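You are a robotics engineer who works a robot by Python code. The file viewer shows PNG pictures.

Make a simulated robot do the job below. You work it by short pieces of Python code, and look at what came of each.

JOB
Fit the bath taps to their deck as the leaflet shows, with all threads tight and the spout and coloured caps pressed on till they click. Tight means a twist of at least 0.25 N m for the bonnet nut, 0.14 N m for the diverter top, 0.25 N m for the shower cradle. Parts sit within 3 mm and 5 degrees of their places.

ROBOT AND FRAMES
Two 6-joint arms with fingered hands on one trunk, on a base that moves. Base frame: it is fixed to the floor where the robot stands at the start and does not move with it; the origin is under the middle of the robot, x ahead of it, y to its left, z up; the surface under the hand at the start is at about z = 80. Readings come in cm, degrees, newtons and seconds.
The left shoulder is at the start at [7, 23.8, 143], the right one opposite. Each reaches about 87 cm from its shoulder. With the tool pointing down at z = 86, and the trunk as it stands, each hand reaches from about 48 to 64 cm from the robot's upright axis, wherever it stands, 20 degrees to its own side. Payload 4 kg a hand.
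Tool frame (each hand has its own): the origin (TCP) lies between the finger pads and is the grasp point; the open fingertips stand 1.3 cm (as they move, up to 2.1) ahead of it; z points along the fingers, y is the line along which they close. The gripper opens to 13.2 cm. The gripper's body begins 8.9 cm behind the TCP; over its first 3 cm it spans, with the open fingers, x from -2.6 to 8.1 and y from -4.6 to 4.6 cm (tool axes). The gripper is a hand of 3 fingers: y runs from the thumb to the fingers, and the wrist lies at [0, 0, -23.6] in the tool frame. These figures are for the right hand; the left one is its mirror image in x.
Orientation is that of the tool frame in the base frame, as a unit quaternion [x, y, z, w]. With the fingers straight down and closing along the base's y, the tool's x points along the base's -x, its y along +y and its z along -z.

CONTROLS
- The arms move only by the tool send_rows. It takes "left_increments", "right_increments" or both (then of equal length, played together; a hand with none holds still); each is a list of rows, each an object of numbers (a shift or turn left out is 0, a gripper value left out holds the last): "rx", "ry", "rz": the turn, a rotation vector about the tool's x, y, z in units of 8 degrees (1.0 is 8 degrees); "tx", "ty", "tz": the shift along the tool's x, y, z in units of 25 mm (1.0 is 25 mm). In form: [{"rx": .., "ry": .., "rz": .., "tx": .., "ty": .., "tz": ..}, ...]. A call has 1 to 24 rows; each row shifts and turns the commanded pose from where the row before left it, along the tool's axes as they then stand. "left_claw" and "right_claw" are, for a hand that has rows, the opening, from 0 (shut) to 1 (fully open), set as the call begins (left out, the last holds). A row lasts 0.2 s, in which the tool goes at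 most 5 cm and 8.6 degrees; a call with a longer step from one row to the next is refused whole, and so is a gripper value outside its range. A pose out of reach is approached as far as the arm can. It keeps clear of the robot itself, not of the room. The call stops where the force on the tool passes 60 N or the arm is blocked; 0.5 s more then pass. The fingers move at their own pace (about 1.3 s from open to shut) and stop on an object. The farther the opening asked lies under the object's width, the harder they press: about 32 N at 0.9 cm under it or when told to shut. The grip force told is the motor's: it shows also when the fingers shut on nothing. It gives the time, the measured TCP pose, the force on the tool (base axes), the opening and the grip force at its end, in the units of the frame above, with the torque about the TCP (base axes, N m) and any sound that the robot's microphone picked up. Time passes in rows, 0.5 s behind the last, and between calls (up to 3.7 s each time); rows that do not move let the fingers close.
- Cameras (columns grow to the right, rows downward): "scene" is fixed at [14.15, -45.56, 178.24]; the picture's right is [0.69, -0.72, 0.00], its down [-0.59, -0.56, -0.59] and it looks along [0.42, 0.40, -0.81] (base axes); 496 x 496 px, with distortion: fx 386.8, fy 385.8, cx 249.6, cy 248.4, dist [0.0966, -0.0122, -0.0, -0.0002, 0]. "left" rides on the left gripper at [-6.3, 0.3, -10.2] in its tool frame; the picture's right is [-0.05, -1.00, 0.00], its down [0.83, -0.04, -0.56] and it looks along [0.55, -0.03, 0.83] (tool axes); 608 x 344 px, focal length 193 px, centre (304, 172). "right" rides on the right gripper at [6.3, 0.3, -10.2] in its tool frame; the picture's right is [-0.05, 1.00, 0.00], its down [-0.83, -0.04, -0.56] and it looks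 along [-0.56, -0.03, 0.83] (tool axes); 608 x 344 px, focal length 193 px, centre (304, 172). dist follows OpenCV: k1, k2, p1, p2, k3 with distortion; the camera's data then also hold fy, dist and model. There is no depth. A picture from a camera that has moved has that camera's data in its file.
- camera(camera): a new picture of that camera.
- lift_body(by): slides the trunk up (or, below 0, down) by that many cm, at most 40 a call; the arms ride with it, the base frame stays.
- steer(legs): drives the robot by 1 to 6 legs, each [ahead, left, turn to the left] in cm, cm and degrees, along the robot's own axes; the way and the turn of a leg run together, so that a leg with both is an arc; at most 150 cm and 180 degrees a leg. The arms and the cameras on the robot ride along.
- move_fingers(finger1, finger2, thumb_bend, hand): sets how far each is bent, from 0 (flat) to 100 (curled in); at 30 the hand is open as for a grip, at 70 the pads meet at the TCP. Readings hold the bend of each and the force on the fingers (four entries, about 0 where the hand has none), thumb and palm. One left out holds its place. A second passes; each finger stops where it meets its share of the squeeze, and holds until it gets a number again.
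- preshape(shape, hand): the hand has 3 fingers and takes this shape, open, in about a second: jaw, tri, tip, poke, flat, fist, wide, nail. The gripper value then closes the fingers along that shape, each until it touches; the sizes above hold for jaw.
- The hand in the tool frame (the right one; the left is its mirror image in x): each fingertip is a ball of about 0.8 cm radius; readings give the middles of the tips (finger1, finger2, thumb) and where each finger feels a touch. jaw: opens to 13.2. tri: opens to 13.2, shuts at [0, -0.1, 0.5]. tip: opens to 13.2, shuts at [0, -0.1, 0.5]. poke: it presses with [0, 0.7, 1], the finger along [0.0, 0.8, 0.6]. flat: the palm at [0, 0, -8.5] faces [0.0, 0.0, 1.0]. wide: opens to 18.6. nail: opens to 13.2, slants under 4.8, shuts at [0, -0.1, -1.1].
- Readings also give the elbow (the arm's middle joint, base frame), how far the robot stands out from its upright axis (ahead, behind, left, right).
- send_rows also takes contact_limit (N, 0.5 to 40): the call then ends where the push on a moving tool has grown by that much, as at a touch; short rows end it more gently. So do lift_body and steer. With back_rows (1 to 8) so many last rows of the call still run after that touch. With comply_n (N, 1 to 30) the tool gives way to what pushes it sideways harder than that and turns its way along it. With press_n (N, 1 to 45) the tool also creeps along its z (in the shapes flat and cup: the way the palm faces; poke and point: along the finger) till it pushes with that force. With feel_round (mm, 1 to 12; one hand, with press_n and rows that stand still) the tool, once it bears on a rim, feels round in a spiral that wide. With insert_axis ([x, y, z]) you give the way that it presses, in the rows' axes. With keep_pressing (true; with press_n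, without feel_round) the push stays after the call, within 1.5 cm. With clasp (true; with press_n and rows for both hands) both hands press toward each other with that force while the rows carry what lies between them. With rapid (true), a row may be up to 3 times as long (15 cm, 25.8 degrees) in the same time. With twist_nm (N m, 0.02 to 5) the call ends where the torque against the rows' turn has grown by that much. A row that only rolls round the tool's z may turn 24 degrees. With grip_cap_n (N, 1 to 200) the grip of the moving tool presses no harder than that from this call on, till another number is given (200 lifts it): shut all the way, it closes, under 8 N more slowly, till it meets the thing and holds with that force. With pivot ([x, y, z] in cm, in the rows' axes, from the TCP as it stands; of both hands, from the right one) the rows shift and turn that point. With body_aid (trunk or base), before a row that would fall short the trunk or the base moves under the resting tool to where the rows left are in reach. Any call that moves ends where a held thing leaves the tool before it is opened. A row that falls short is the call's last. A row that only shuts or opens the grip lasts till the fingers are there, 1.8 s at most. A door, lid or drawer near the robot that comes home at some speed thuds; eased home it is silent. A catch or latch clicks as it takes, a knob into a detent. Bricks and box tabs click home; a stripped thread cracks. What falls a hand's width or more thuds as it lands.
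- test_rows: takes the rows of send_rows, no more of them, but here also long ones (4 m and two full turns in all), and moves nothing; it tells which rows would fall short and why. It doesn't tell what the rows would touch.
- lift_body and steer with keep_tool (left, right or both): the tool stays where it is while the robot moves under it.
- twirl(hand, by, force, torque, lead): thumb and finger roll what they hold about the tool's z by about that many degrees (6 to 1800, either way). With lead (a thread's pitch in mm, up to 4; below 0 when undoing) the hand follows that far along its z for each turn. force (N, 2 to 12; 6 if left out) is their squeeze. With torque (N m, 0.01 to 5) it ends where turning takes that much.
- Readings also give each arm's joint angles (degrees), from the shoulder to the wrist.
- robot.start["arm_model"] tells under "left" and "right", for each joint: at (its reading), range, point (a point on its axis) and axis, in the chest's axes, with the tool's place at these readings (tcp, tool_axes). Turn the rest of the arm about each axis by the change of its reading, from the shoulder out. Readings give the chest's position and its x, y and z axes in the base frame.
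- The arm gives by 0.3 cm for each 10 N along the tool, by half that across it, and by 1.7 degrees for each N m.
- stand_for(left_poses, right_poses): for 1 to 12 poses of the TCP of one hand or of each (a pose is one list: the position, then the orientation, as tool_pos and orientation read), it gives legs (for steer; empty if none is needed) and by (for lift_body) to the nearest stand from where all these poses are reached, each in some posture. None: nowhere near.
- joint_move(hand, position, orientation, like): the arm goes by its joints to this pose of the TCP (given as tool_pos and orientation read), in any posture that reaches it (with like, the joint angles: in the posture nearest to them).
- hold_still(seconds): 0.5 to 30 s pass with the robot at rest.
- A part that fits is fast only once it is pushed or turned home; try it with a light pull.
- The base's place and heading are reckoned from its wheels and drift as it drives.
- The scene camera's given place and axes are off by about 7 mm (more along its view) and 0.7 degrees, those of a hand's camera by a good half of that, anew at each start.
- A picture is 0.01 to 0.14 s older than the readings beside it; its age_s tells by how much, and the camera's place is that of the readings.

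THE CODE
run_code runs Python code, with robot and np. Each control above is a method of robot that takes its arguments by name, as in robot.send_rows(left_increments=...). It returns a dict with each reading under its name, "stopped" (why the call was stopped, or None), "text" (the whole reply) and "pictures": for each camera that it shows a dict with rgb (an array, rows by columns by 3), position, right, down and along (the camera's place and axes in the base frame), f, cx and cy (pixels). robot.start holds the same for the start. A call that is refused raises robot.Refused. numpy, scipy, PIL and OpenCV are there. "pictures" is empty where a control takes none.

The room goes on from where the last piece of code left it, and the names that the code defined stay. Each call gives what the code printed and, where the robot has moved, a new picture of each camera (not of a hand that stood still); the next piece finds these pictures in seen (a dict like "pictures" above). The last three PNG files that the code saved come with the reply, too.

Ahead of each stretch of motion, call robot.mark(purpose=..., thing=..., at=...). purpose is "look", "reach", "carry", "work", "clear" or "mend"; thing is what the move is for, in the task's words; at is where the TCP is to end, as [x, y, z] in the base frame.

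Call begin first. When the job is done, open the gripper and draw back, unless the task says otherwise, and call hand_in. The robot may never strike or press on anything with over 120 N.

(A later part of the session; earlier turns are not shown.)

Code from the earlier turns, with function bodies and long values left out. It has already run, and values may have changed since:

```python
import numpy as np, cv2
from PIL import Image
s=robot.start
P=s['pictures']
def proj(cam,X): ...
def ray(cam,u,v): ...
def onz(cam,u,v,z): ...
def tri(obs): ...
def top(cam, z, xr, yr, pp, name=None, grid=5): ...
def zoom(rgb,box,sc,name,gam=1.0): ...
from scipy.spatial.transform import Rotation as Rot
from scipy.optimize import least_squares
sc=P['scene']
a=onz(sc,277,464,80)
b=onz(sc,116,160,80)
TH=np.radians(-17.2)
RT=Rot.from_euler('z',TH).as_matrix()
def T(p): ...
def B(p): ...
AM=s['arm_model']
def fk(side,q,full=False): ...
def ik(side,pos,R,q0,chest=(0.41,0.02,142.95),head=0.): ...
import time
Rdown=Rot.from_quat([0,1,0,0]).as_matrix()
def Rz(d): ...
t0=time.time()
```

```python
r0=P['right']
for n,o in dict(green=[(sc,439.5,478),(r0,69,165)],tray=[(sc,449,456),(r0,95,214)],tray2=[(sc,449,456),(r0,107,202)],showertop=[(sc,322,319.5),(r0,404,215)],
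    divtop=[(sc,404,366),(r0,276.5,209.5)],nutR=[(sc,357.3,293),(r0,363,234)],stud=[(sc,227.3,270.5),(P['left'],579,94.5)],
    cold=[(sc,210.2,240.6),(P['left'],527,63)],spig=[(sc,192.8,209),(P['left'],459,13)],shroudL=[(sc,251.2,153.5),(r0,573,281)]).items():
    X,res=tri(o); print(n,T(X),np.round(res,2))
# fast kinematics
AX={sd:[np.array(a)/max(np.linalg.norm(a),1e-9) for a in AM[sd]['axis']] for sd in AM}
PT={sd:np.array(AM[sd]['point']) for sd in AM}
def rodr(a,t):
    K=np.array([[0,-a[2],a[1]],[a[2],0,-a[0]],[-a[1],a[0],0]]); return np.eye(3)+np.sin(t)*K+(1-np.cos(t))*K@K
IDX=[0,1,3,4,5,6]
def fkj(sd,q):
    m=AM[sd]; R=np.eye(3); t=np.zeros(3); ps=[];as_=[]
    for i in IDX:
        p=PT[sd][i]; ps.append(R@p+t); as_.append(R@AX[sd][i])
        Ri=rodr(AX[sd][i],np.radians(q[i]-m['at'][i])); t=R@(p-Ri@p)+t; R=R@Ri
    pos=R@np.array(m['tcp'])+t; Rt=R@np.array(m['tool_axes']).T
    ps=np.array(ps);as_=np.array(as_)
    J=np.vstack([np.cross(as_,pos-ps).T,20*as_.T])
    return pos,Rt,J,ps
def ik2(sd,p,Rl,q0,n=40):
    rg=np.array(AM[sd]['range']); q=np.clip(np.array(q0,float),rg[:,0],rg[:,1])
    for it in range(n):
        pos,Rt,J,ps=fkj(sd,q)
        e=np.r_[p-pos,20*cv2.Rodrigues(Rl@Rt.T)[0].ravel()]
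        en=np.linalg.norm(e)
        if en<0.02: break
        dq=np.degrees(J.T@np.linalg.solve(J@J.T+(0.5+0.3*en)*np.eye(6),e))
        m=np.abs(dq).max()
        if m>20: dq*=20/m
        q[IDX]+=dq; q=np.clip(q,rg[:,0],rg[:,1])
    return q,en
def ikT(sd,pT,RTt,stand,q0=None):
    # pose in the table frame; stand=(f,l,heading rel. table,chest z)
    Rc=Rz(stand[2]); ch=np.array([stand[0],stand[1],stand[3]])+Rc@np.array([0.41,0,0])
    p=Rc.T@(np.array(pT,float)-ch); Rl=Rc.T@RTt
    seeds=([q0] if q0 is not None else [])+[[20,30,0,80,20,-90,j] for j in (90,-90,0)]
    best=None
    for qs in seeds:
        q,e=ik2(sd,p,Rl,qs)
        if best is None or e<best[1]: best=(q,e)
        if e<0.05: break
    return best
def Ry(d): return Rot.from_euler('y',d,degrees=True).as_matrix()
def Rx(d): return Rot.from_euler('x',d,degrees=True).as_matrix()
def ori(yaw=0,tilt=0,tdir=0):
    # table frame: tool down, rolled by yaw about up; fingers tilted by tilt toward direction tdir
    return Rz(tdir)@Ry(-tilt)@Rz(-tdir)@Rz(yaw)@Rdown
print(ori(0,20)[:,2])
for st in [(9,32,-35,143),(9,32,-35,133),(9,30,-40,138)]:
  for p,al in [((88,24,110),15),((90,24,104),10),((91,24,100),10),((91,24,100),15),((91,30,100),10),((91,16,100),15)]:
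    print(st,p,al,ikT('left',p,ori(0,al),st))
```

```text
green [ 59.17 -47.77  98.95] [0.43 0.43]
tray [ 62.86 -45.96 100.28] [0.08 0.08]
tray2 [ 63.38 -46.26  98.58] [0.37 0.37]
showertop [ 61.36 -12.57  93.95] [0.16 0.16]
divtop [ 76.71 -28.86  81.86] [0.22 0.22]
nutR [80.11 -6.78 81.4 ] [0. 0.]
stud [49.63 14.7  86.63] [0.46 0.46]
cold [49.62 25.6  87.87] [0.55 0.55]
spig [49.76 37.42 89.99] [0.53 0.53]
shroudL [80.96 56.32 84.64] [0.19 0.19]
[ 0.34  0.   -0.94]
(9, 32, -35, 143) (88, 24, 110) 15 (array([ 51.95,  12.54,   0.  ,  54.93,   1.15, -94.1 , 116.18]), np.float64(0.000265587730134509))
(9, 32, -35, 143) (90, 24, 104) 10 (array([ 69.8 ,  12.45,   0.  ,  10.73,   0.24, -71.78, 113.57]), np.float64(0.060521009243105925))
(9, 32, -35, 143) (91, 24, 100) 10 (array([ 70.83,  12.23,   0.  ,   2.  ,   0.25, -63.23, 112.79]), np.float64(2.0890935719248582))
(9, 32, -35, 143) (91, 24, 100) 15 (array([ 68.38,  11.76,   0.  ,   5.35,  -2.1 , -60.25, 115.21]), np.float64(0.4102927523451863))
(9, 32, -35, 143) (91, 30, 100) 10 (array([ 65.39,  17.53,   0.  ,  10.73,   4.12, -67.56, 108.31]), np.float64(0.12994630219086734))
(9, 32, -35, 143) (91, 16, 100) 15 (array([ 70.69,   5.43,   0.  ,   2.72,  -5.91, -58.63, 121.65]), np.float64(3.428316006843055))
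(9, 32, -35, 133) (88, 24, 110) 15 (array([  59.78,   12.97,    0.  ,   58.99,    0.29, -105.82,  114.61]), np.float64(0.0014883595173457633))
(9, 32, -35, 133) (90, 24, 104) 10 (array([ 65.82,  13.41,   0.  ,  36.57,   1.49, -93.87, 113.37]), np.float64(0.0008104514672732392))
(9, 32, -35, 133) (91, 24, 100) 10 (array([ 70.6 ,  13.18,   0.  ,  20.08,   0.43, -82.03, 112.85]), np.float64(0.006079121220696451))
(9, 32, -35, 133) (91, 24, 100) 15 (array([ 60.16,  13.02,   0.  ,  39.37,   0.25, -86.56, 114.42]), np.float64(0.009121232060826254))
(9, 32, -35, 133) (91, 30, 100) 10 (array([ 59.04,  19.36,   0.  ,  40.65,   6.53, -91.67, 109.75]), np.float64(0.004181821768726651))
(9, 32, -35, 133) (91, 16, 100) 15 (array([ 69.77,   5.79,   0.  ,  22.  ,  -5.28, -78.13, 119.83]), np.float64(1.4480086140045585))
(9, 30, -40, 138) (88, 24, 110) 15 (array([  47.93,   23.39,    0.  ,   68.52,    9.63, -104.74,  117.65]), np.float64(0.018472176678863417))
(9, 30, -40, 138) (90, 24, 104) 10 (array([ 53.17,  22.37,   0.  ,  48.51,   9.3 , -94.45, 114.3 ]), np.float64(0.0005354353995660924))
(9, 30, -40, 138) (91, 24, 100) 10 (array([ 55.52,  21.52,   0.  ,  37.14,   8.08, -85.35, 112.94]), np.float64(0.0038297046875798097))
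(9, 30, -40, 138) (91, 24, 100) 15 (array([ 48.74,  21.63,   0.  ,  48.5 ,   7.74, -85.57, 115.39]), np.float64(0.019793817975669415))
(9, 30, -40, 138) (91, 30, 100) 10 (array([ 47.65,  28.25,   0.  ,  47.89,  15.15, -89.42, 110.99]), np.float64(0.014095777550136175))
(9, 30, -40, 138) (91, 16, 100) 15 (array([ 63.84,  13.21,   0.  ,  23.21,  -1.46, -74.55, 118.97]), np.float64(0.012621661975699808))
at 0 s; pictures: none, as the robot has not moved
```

```python
import pickle,os
from scipy.spatial.transform import Slerp
S=dict(s)
OD=dict(R=RT.T.copy(),t=np.zeros(3))   # odometry frame -> table frame
def T(p): return np.array(p,float)@OD['R'].T+OD['t']
def B(p): return (np.array(p,float)-OD['t'])@OD['R']
def pose(sd,SS=None):
    SS=SS or S
    return T(SS[sd+'_tool_pos']), OD['R']@Rot.from_quat(SS[sd+'_orientation']).as_matrix()
def stand():
    x,y,h=S['robot x, y, heading']; p=T([x,y,0]); hh=h+np.degrees(np.arctan2(OD['R'][1,0],OD['R'][0,0]))
    return (p[0],p[1],hh,S['chest position'][2])
LOG=[]; PICS=[]; STAND_ID=[0]
def upd(r,show=True):
    for k,v in r.items():
        if k!='pictures': S[k]=v
    LOG.append({k:v for k,v in r.items() if k!='pictures'})
    return r
def brief(sd,r=None):
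    r=r or S; p,R=pose(sd)
    tilt=np.degrees(np.arccos(np.clip(-R[2,2],-1,1))); yaw=np.degrees(np.arctan2(-R[0,1],R[1,1]))
    print('t=%.1f'%S['time'],sd,'T',p,'yaw %.1f tilt %.1f'%(yaw,tilt),'F',OD['R']@np.array(S[sd+'_contact_force']),'M',OD['R']@np.array(S[sd+'_moment']),'w',S[sd+'_gripper_width'],'g',S[sd+'_finger_force'],'q',S[sd+'_joint angles'],'stop:',r.get('stopped'))
def extra(r):
    keys=set(s.keys())
    for l in r['text'].split('\n'):
        if l.split(':')[0] not in keys: print('  >',l)
def dense(p0,R0,wps,blend):
    P_=[np.array(p0,float)]+[np.array(w[0],float) for w in wps]; R_=[R0]
    for w in wps: R_.append(w[1] if w[1] is not None else R_[-1])
    n=len(P_); out=[]
    def at(u):
        i=min(int(u),n-2); a=u-i
        rv=Rot.from_matrix(R_[i].T@R_[i+1]).as_rotvec()
        return P_[i]*(1-a)+P_[i+1]*a, R_[i]@Rot.from_rotvec(rv*a).as_matrix()
    L=[max(np.linalg.norm(P_[i+1]-P_[i]),1e-6) for i in range(n-1)]
    for u in np.linspace(0,n-1,60*(n-1)+1):
        p,R=at(u); k=int(round(u))
        if 0<k<n-1 and blend>0:
            a=min(0.5,blend/L[k-1]); b=min(0.5,blend/L[k])
            if k-a<u<k+b:
                t=(u-(k-a))/a*0.5 if u<k else 0.5+(u-k)/b*0.5
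                A=at(k-a)[0];C=at(k+b)[0]; p=(1-t)**2*A+2*t*(1-t)*P_[k]+t*t*C
        out.append((p,R))
    return out
def cost(D,v,w):
    c=[0]
    for (p,R),(p2,R2) in zip(D[:-1],D[1:]):
        c.append(c[-1]+max(np.linalg.norm(p2-p)/v,np.degrees(np.linalg.norm(cv2.Rodrigues(R.T@R2)[0]))/w,1e-9))
    return np.array(c)
def sample(D,c,N):
    wts=np.ones(N)
    if N>=4: wts[0]=0.55; wts[-1]=0.4
    if N>=7: wts[-2]=0.75
    u=np.cumsum(wts)/wts.sum()*c[-1]; out=[]
    for x in u:
        i=min(np.searchsorted(c,x,side='left'),len(c)-1); i=max(i,1); a=np.clip((x-c[i-1])/(c[i]-c[i-1]),0,1)
        rv=cv2.Rodrigues(D[i-1][1].T@D[i][1])[0].ravel()
        out.append((D[i-1][0]*(1-a)+D[i][0]*a, D[i-1][1]@Rot.from_rotvec(rv*a).as_matrix()))
    return out
def nrows(c):
    n=int(np.ceil(c[-1]))
    if n>=3: n=int(np.ceil(c[-1]+1.05))
    if n>=7: n=int(np.ceil(c[-1]+1.3))
    return max(n,1)
def torows(p,R,poses):
    rows=[]
    for p2,R2 in poses:
        t=R.T@(p2-p)/2.5; rv=np.degrees(Rot.from_matrix(R.T@R2).as_rotvec())/8
        rows.append(dict(tx=float(t[0]),ty=float(t[1]),tz=float(t[2]),rx=float(rv[0]),ry=float(rv[1]),rz=float(rv[2]))); p,R=p2,R2
    return rows
def plan(moves,v=4.0,w=8.0,blend=4.0):
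    Ds={sd:dense(*pose(sd),wps,blend) for sd,wps in moves.items()}
    cs={sd:cost(D,v,w) for sd,D in Ds.items()}
    N=max(nrows(c) for c in cs.values())
    PS={sd:sample(Ds[sd],cs[sd],N) for sd in moves}
    return {sd:torows(*pose(sd),PS[sd]) for sd in moves},PS
def check(moves,**kw):
    rows,PS=plan(moves,**kw)
    for sd in moves:
        q=np.array(S[sd+'_joint angles']); worst=0; qs=[]
        st=stand(); Rc=Rz(st[2]); ch=T(S['chest position'])
        for p,R in PS[sd]:
            q,e=ik2(sd,Rc.T@(p-ch),Rc.T@R,q); worst=max(worst,e); qs.append(q.copy())
        qs=np.array(qs); print(sd,len(rows[sd]),'rows, worst ik',round(worst,2),'q end',q.round(0),'min',qs.min(0).round(0),'max',qs.max(0).round(0))
    if len(list(rows.values())[0])<=24:
        r=robot.test_rows(**{sd+'_increments':rows[sd] for sd in rows}); print(r['text'][:400])
def go(moves,v=4.0,w=8.0,blend=4.0,claw=None,pad=0,quiet=False,**kw):
    rows,PS=plan(moves,v,w,blend); N=len(list(rows.values())[0])+pad
    for sd in rows: rows[sd]+= [dict(tx=0.)]*pad
    nc=int(np.ceil(N/24)); per=int(np.ceil(N/nc))
    for i in range(0,N,per):
        a={sd+'_increments':rows[sd][i:i+per] for sd in rows}
        if claw is not None and i==0:
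            for sd,c in (claw.items() if isinstance(claw,dict) else [(list(rows)[0],claw)]): a[sd+'_claw']=float(c)
        r=upd(robot.send_rows(**a,**kw))
        if r['stopped']: break
    if not quiet:
        for sd in rows: brief(sd,r)
        extra(r)
    return r
def legs_to(targets,st=None):
    st=st or stand(); out=[]; cur=np.array(st[:3])
    for t in targets:
        d=Rz(-cur[2])[:2,:2]@(np.array(t[:2])-cur[:2]); th=t[2]-cur[2]; h=np.radians(th)/2
        v=Rz(-th/2)[:2,:2]@d/(np.sinc(h/np.pi)); out.append([float(v[0]),float(v[1]),float(th)]); cur=np.array(t[:3],float)
    return out
def drive(targets,**kw):
    r=upd(robot.steer(legs=legs_to(targets),**kw)); STAND_ID[0]+=1
    print('stand',np.round(stand(),2),'stop:',r['stopped']); extra(r); return r
def snap(cam):
    r=robot.camera(camera=cam); c=dict(r['pictures'][cam]); upd(r)
    c['cam']=cam; c['S']=dict(S); c['stand']=STAND_ID[0]; c['id']=len(PICS); PICS.append(c); return c
for k in P:
    c=dict(P[k]); c['cam']=k; c['S']=dict(S); c['stand']=0; c['id']=len(PICS); PICS.append(c)
def mark(purpose,thing,atT): robot.mark(purpose=purpose,thing=thing,at=[float(x) for x in B(atT)])
def rel(pT,RTt,stA,stB):
    # pose held at stand A that becomes (pT,RTt) at stand B
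    Rr=Rz(stA[2]-stB[2]); return Rr@(np.array(pT,float)-[stB[0],stB[1],0])+[stA[0],stA[1],0], Rr@RTt
print(stand())
print('bench edge',[T(onz(sc,u,v,98.5)) for u,v in [(345,470),(496,375)]],[T(onz(r0,u/2.5,v/2.5,98.5)) for u,v in [(362,0),(425,430)]])
ST1=(9,30,-40)
pl,Rl=rel((88,24,111),ori(0,15),stand(),ST1)
print(pl,B(pl))
mv={'left':[(pl,Rl)],'right':[(T([43,-29,106]),None)]}
check(mv)
print(legs_to([(4,20,-3),ST1]))
```

```text
(np.float64(-0.023425731982691413), np.float64(-0.05959224010787905), np.float64(17.4), 142.95)
bench edge [array([ 46.24, -39.25,  98.5 ]), array([ 82.66, -40.14,  98.5 ])] [array([ 45.78, -39.84,  98.5 ]), array([ 57.71, -39.93,  98.5 ])]
[ 47.59  63.26 111.  ] [ 64.17  46.36 111.  ]
left 7 rows, worst ik 0.0 q end [  45.   23.    0.   67.   10. -100.  118.] min [  20.   22.    0.   67.   10. -114.   96.] max [  45.   24.    0.   96.   22. -100.  118.]
right 7 rows, worst ik 6.53 q end [  11.   16.    0.  117.   19. -115.  -81.] min [  -1.   16.    0.  110.   19. -115.  -81.] max [  11.   48.    0.  117.   50. -102.  -75.]
right hand would fall short: row 4, 5, 6, 7 (row 4: joint 5 at its end (1 is at the shoulder); short by 1.5 cm and 0.0 degrees; no clear posture reaches the last pose from here; it does with the base 7.1 cm ahead and 7.1 to the left; it does with the tool turned by [15.0, 0.0, 0.0] degrees about the base axes; with body_aid the robot looks for a place from which the rows are in reach)
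left fingert
[[6.540325105369079, 19.499984520113653, -20.4], [1.0044378160985477, 11.33257135424004, -37.0]]
at 0 s; pictures: scene
```

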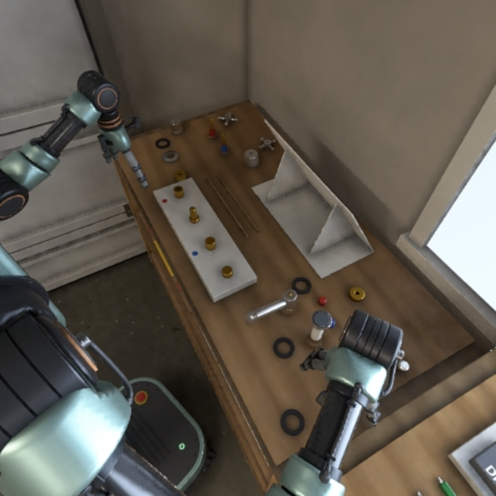

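```python
def onplane(cam,u,v,n,d):
    # plane n.x=d in the table frame
    o=T(cam['position']); r=OD['R']@ray(cam,u,v); return o+r*(d-o@n)/(r@n)
print(onplane(sc,264.5,119.5,np.array([0,1,0]),45.18),onplane(sc,351,213.5,np.array([0,1,0]),2.9))
pl,Rl=rel((88.5,24,112),ori(0,15),stand(),ST1)
mark('look','leaflet',(88.5,24,112))
go({'left':[(pl,Rl)]})
drive([(4,20,-3),ST1])
brief('left')
```

```text
[ 79.36  45.18 106.44] [ 78.78   2.9  106.68]
t=2.4 left T [ 47.92  63.71 111.98] yaw 57.3 tilt 15.1 F [ 0.1   0.03 -0.1 ] M [-0.03 -0.01  0.01] w 13.18 g 0.0 q [46.0, 23.7, 0.0, 66.7, 10.2, -100.9, 117.8] stop: None
  > left joints allow a turn about the tool's z of: [290.0, -50.0]
stand [  6.25  26.02 -23.8  142.92] stop: stopped in leg 2: the robot was blocked (the scanner: something stands in the base's way); the commanded pose is now the measured one
  > stops so far: 1
  > stopped in leg 2: the robot was blocked (the scanner: something stands in the base's way); the commanded pose is now the measured one
t=9.6 left T [ 83.89  42.42 112.06] yaw 16.2 tilt 15.1 F [-0.75  0.4  -0.5 ] M [-0.04 -0.    0.  ] w 13.18 g 0.0 q [46.0, 23.7, 0.0, 66.8, 10.2, -101.0, 117.8] stop: stopped in leg 2: the robot was blocked (the scanner: something stands in the base's way); the commanded pose is now the measured one
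at 10 s; pictures: scene, right, left
```

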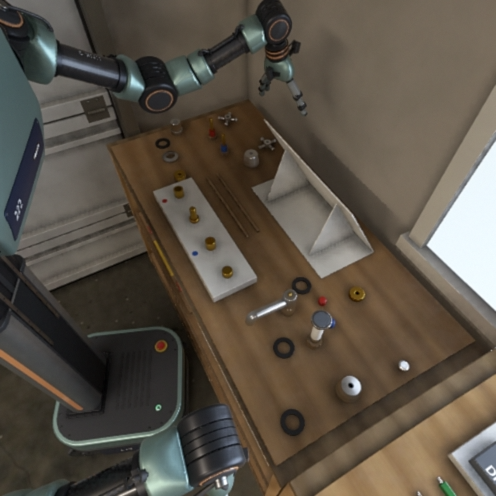

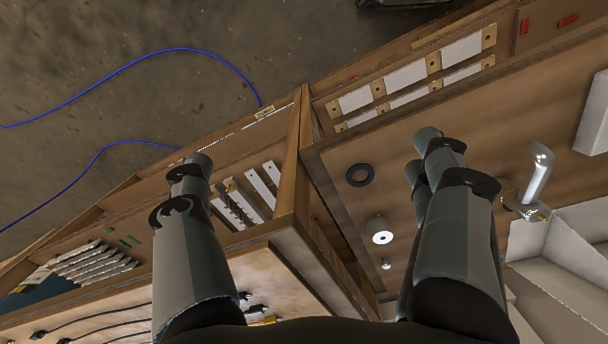

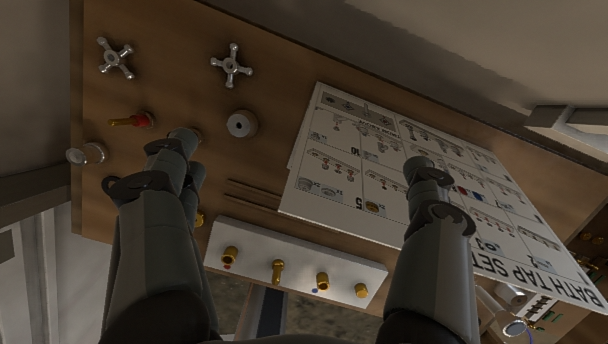

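```python
L1=snap('left'); R1=snap('right'); C1=snap('scene')
def warp_plane(c,o,eu,ev,W,H,pp,img=None):
    us=(np.arange(int(W*pp))+.5)/pp; vs=(np.arange(int(H*pp))+.5)/pp
    U,V=np.meshgrid(us,vs); X=np.array(o)+U[...,None]*np.array(eu)+V[...,None]*np.array(ev)
    uv=proj(c,B(X.reshape(-1,3))).reshape(*U.shape,2).astype(np.float32)
    return cv2.remap(c['rgb'] if img is None else img,uv[...,0],uv[...,1],cv2.INTER_LANCZOS4)
dn=np.array([0.5,0,-0.866]); 
im=warp_plane(L1,np.array([79.1,0.,106.5])-2*dn,(0,1,0),dn,50,35,28)
Image.fromarray(np.clip(im*1.8,0,255).astype(np.uint8)).save('a.png')
zoom(L1['rgb'],(0,0,608,344),2.6,'b.png',0.6)
zoom(R1['rgb'],(0,0,608,344),2.6,'c.png',0.6)
print(S['stands out'])
```

```text
[70.9, 25.2, 54.4, 56.3]
at 10 s; pictures: a.png, b.png, c.png
```

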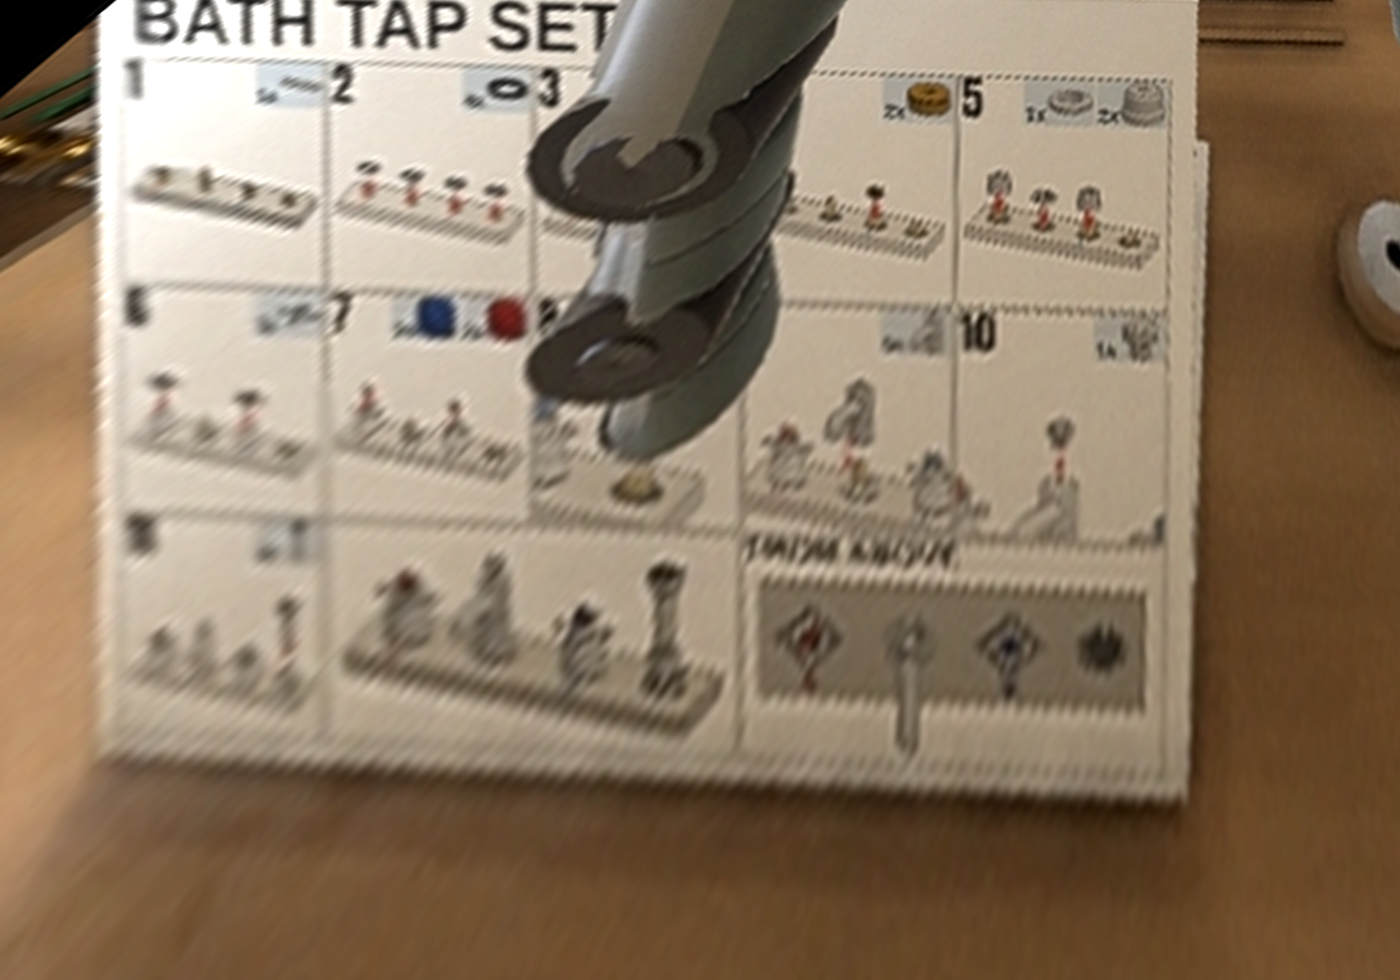

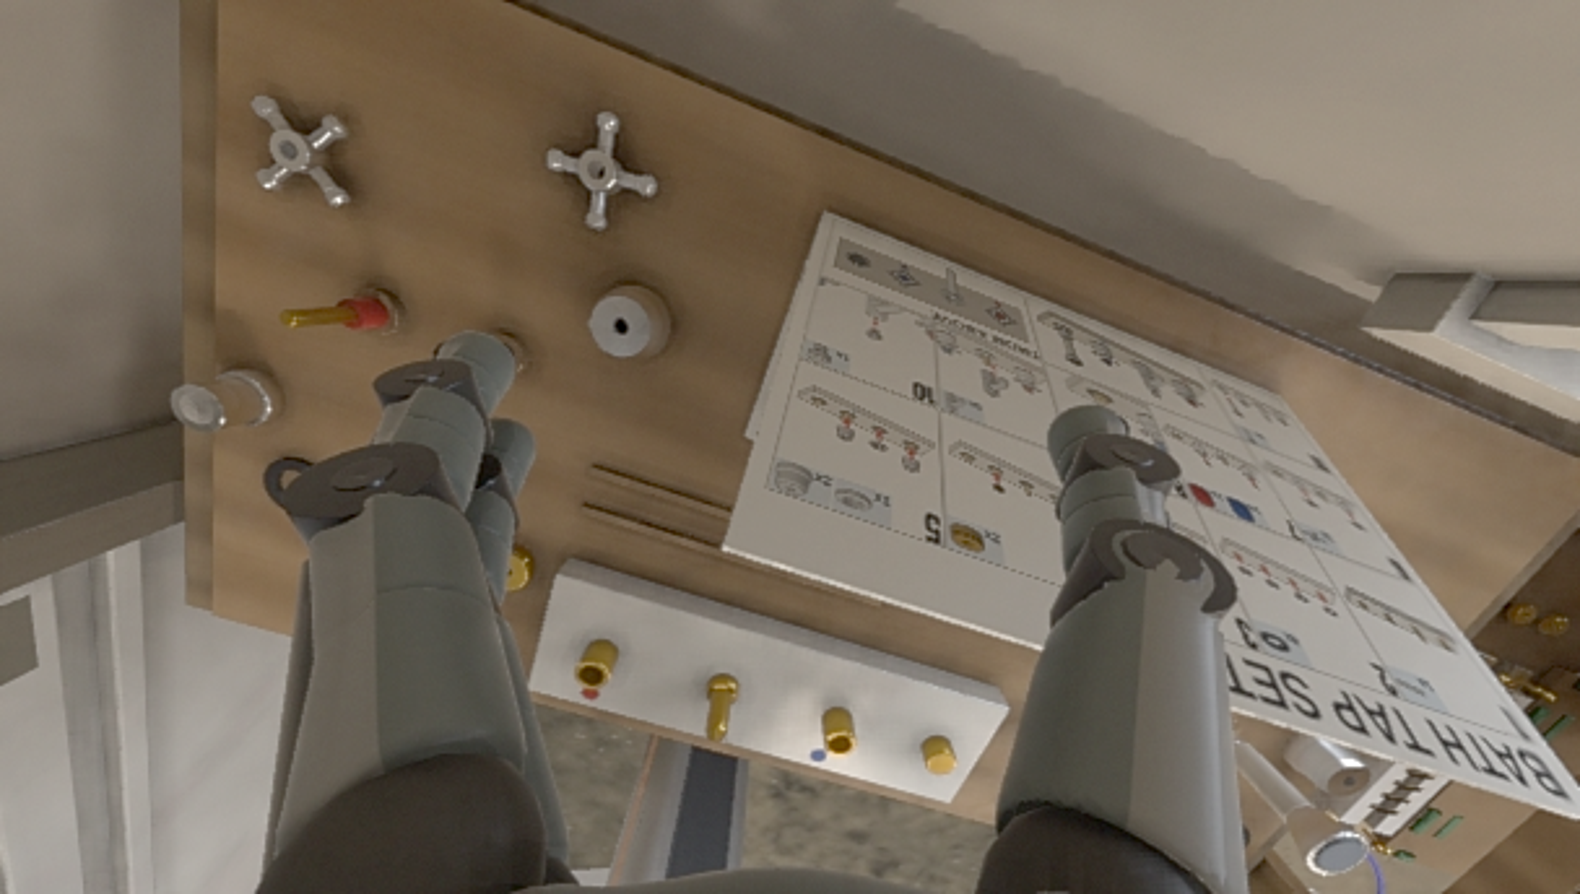

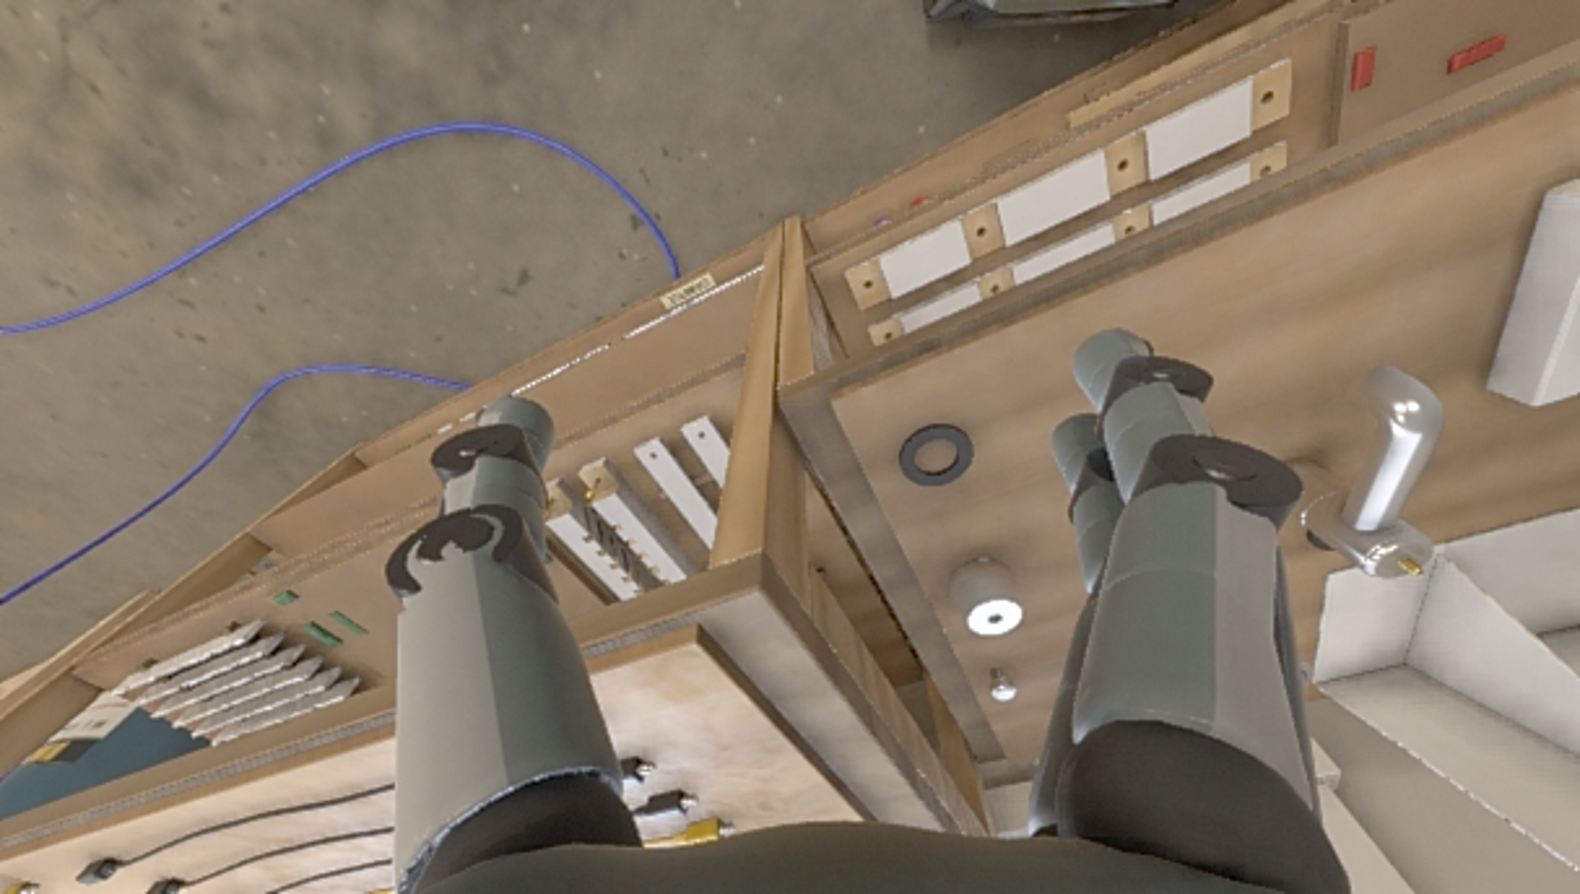

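```python
for n,(u,v,z) in dict(bl=(826,211,80.3),br=(1283,394,80.3),tl=(723,549,106.5),h1=(290,150,82),h2=(600,172,82),shroud=(621,326,84.6),red=(590,693,83),blue=(818,755,83),
                  edge1=(515,0,80),edge2=(1580,457,80),stud=(940,760,85.5),ledge1=(218,0,80),ledge2=(215,612,80),ledge3=(186,604,80)).items():
    print(n,T(onz(L1,u/2.6,v/2.6,z)))
for n,(u,v,z) in dict(washerA=(936,454,80.2),corner=(832,398,80),corner2=(778,385,80),shroudR=(995,618,84.6),e2=(1580,42,80),benchc=(762,555,97),basec=(925,15,10)).items():
    print(n,T(onz(R1,u/2.6,v/2.6,z)))
print(S['chest axes'],S['robot x, y, heading'],S['chest position'])
zoom(C1['rgb'],(100,80,300,280),5,'a.png',0.7)
zoom(C1['rgb'],(230,250,430,450),5,'b.png',0.7)
```

```text
bl [92.75 42.08 80.3 ]
br [92.24 -1.48 80.3 ]
tl [ 76.88  42.6  106.5 ]
h1 [83.56 80.04 82.  ]
h2 [89.5  58.73 82.  ]
shroud [79.68 54.09 84.6 ]
red [42.66 49.27 83.  ]
blue [42.07 24.35 83.  ]
edge1 [98.23 67.34 80.  ]
edge2 [ 96.39 -32.33  80.  ]
stud [48.12 13.48 85.5 ]
ledge1 [91.39 86.74 80.  ]
ledge2 [37.65 87.73 80.  ]
ledge3 [37.74 90.44 80.  ]
washerA [ 45.4  -27.08  80.2 ]
corner [ 37.23 -32.39  80.  ]
corner2 [ 34.48 -35.45  80.  ]
shroudR [ 61.16 -27.86  84.6 ]
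e2 [35.78 10.28 80.  ]
benchc [ 34.17 -35.73  97.  ]
basec [18.36 -2.52 10.  ]
[[0.7538, -0.6571, -0.0026], [0.6571, 0.7538, 0.0003], [0.0018, -0.0019, 1.0]] [13.67, 23.01, -41.0] [13.47, 22.49, 142.92]
at 10 s; pictures: a.png, b.png
```

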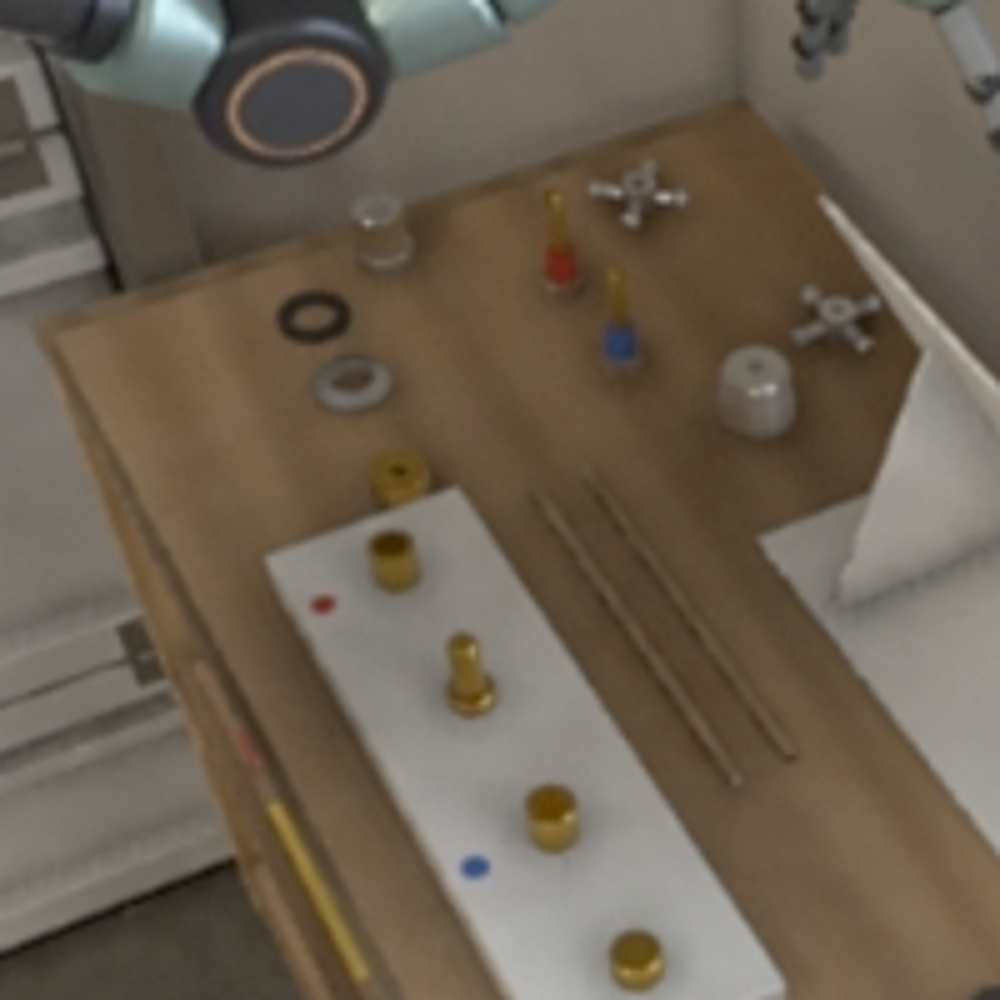

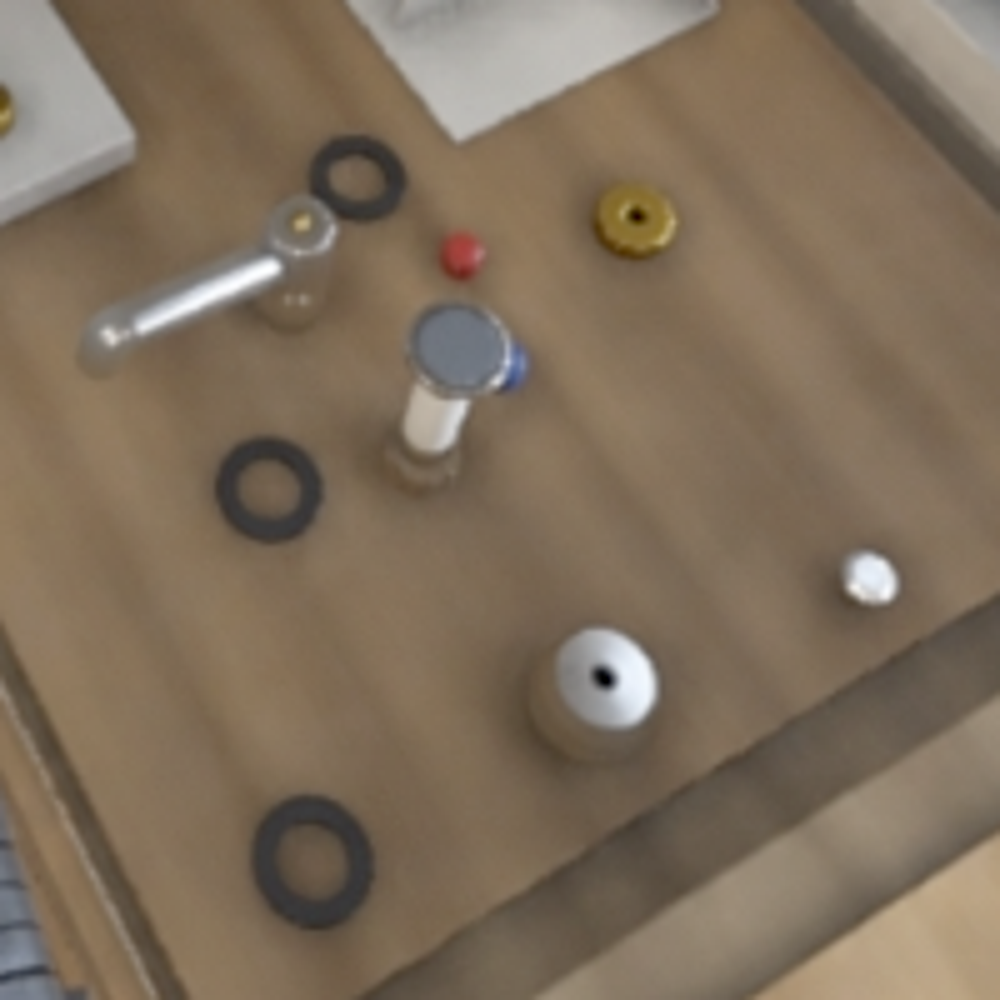

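```python
def stand():
    cx=np.array(S['chest axes'])[0]; ax=OD['R']@cx; hh=np.degrees(np.arctan2(ax[1],ax[0]))
    x,y,h=S['robot x, y, heading']; p=T([x,y,0])
    return (p[0],p[1],hh,S['chest position'][2])
print(stand())
tp=(87.5,22.5,104.5)
mv={'left':[(tp,ori(0,24))]}
check(mv)
```

```text
(np.float64(6.254412978698924), np.float64(26.023284156537247), np.float64(-23.87920414498578), 142.92)
left 7 rows, worst ik 0.01 q end [ 57.   2.   0.  35.  -8. -70. 113.] min [ 47.   2.   0.  35.  -8. -98. 113.] max [ 57.  21.   0.  65.   8. -70. 117.]
every row is in reach
left fingertips at the last pose, as now bent (base frame): [[93.7, 2.3, 104.5], [91.6, 2.9, 103.5], [88.2, -11.6, 104.1]]
at 10 s; pictures: scene
```

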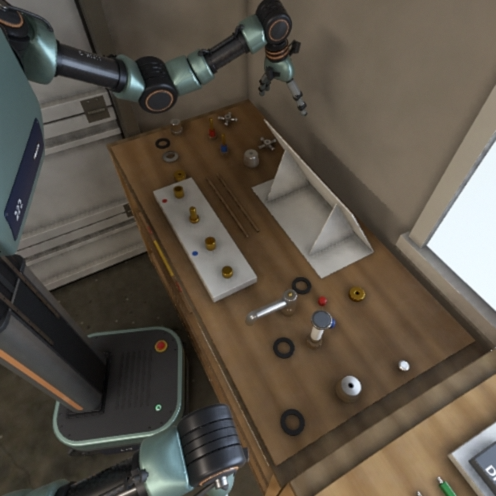

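```python
mark('look','leaflet',tp)
go(mv)
def snapn(cam,n=6):
    c=snap(cam); acc=c['rgb'].astype(float); ps=[c['position']]
    for i in range(n-1):
        r=robot.camera(camera=cam); acc+=r['pictures'][cam]['rgb']; ps.append(r['pictures'][cam]['position'])
    c['rgb1']=c['rgb']; c['rgb']=(acc/n+.5).astype(np.uint8); c['f32']=(acc/n).astype(np.float32)
    return c
L2=snapn('left',8)
print(S['time'])
im=warp_plane(L2,np.array([77.3,-3.,106.5])-2*dn,(0,1,0),dn,48,35,30,L2['f32'])
Image.fromarray(np.clip(im*255/np.percentile(im,97),0,255).astype(np.uint8)).save('a.png')
Image.fromarray(L2['rgb'][::-1,::-1]).resize((1824,1032),Image.LANCZOS).save('b.png')
```

```text
t=12.1 left T [ 87.49  22.42 104.47] yaw 0.3 tilt 24.1 F [ 0.83  0.36 -0.1 ] M [-0.02 -0.02 -0.02] w 13.18 g 0.1 q [55.7, 2.2, 0.0, 37.9, -8.3, -71.4, 113.6] stop: None
  > left joints allow a turn about the tool's z of: [280.0, -50.0]
  > stops so far: 1
12.1
at 12 s; pictures: scene, left, a.png, b.png
```

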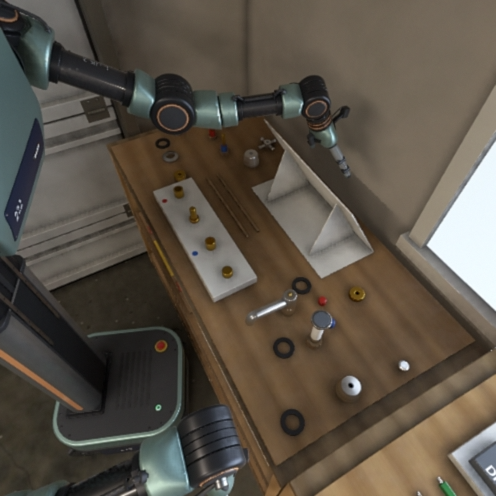

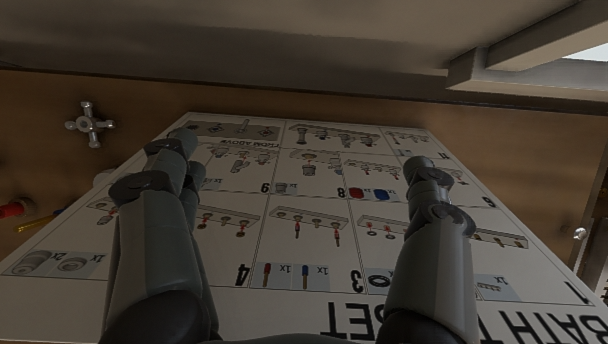

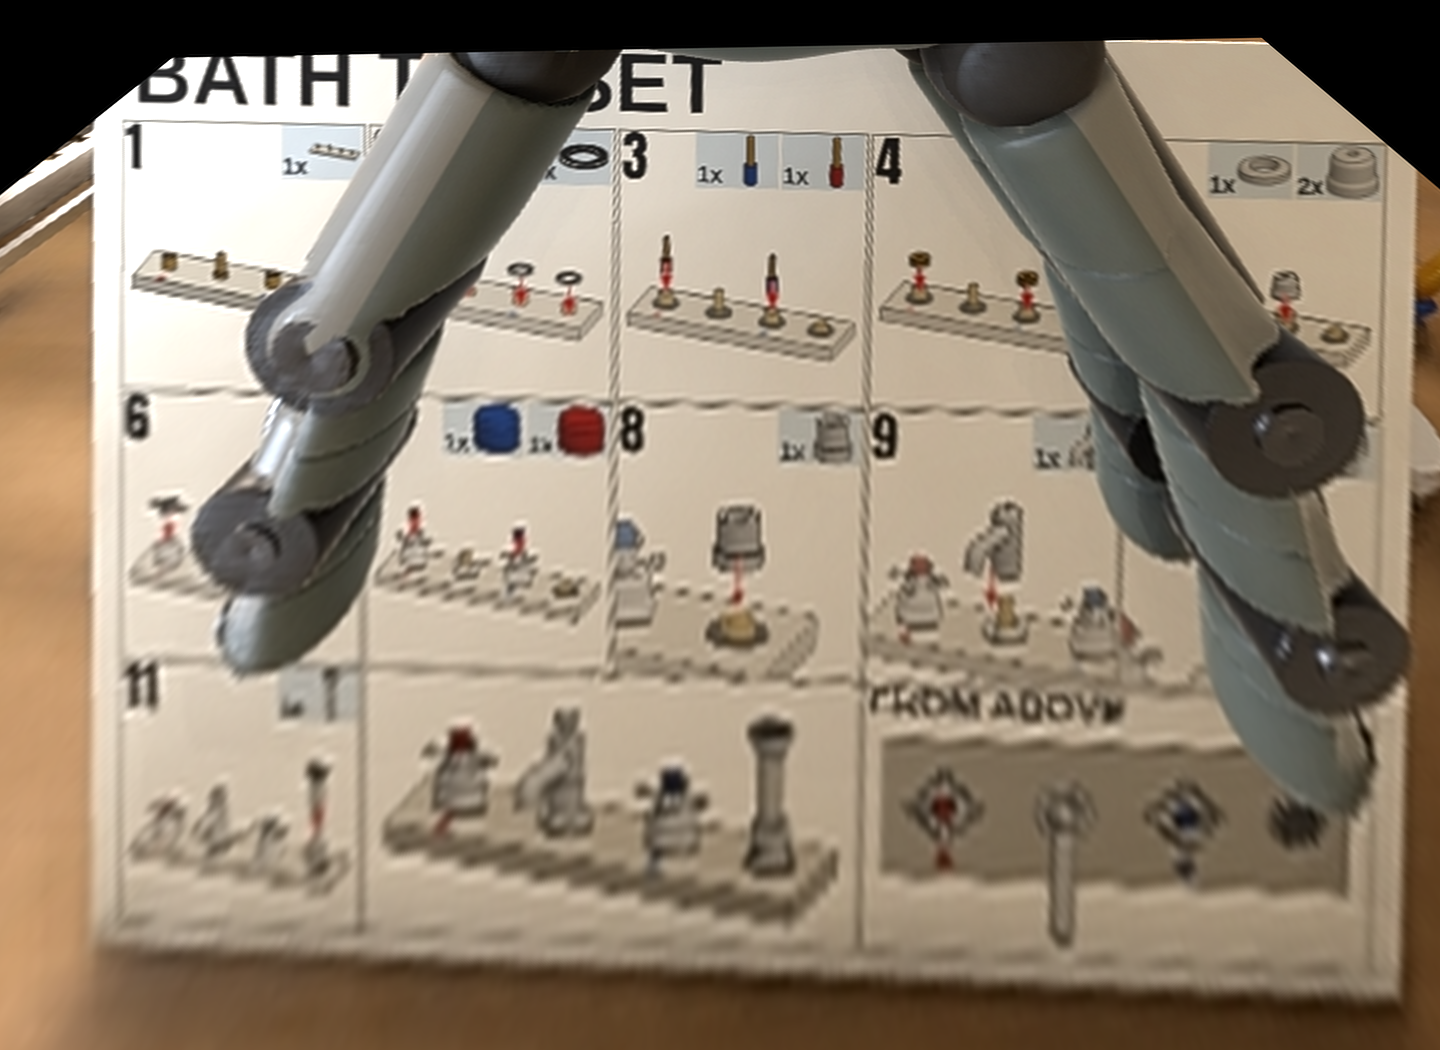

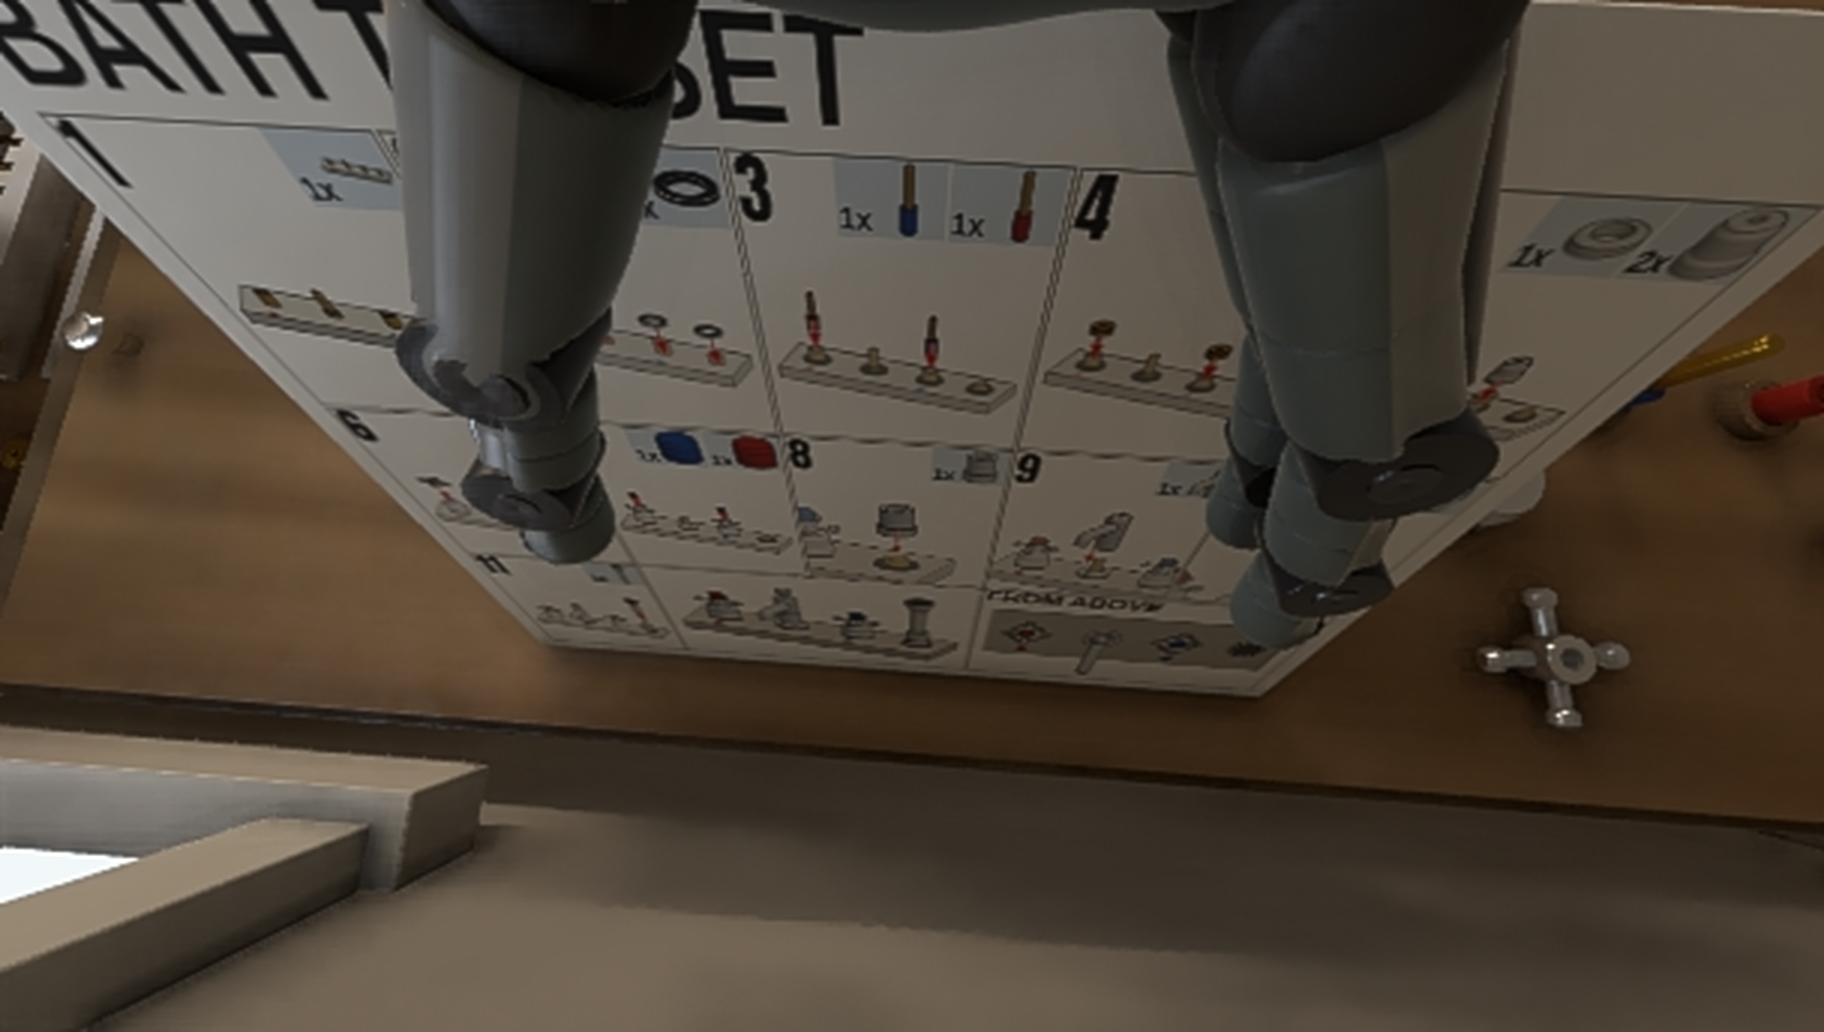

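```python
def toolpose_od(c,sd=None):
    sd=sd or c['cam']; SS=c['S']; return np.array(SS[sd+'_tool_pos']),Rot.from_quat(SS[sd+'_orientation']).as_matrix()
for c in [PICS[1],PICS[2],L1,R1,L2]:
    p,R=toolpose_od(c); print(c['cam'],R.T@(c['position']-p),np.round(R.T@c['right'],4).tolist(),np.round(R.T@c['down'],4).tolist(),np.round(R.T@c['along'],4).tolist())
def sphere_outline(c,X,r,n=60):
    d=X-c['position']; D=np.linalg.norm(d); d/=D; a=np.cross(d,c['down']); a/=np.linalg.norm(a); b=np.cross(d,a)
    t=np.linspace(0,2*np.pi,n); s_=r/D
    return proj(c,c['position']+np.sqrt(1-s_*s_)*d+s_*(np.cos(t)[:,None]*a+np.sin(t)[:,None]*b))
def crop(c,box,sc,curves=(),gam=0.7,pts=(),img=None):
    a=c['rgb'] if img is None else img
    a=(255*(a/255.)**gam).astype(np.uint8)
    im=np.array(Image.fromarray(a).crop(box).resize((int((box[2]-box[0])*sc),int((box[3]-box[1])*sc)),Image.BICUBIC))
    cols=[(0,255,0),(255,0,255),(0,255,255),(255,255,0),(255,80,80)]
    for i,cv in enumerate(curves):
        q=((np.array(cv)+PO-np.array(box[:2]))*sc-0.5)
        for x,y in q:
            if abs(x)<1e4 and abs(y)<1e4: cv2.circle(im,(int(round(x)),int(round(y))),1,cols[i%5],-1)
    return im
PO=0.0   # projected coordinates are taken with the pixel's corner at 0
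def sheet(ims,name,cols=3):
    h=max(i.shape[0] for i in ims); w=max(i.shape[1] for i in ims); rows=(len(ims)+cols-1)//cols
    out=np.zeros((h*rows,w*min(cols,len(ims)),3),np.uint8)
    for k,i in enumerate(ims): out[k//cols*h:k//cols*h+i.shape[0],k%cols*w:k%cols*w+i.shape[1]]=i
    Image.fromarray(out).save(name)
ims=[]
for c in [PICS[2],L2,PICS[1]]:
    p,R=toolpose_od(c); tips=np.array(c['S'][c['cam']+'_fingertips'])
    cur=[sphere_outline(c,p+R@t,0.8) for t in tips]
    ims+= [crop(c,(140,110,230,210),5,cur),crop(c,(385,110,475,210),5,cur)]
sheet([ims[i] for i in (0,2,4,1,3,5)],'a.png',3)
```

```text
right [  6.15   0.3  -10.19] [-0.051, 0.9987, -0.0004] [-0.8317, -0.0427, -0.5536] [-0.5529, -0.0279, 0.8328]
left [ -6.4    0.4  -10.21] [-0.0506, -0.9988, 0.0018] [0.8307, -0.0431, -0.5551] [0.5545, -0.0266, 0.8318]
left [ -6.18   0.24 -10.2 ] [-0.0532, -0.9986, 0.0018] [0.8303, -0.0451, -0.5555] [0.5549, -0.028, 0.8315]
right [  6.25   0.37 -10.16] [-0.051, 0.9987, -0.0027] [-0.8303, -0.0439, -0.5557] [-0.5552, -0.0262, 0.8313]
left [ -6.31   0.43 -10.28] [-0.0509, -0.9987, -0.0026] [0.829, -0.0408, -0.5578] [0.557, -0.0305, 0.83]
at 12 s; pictures: a.png
```

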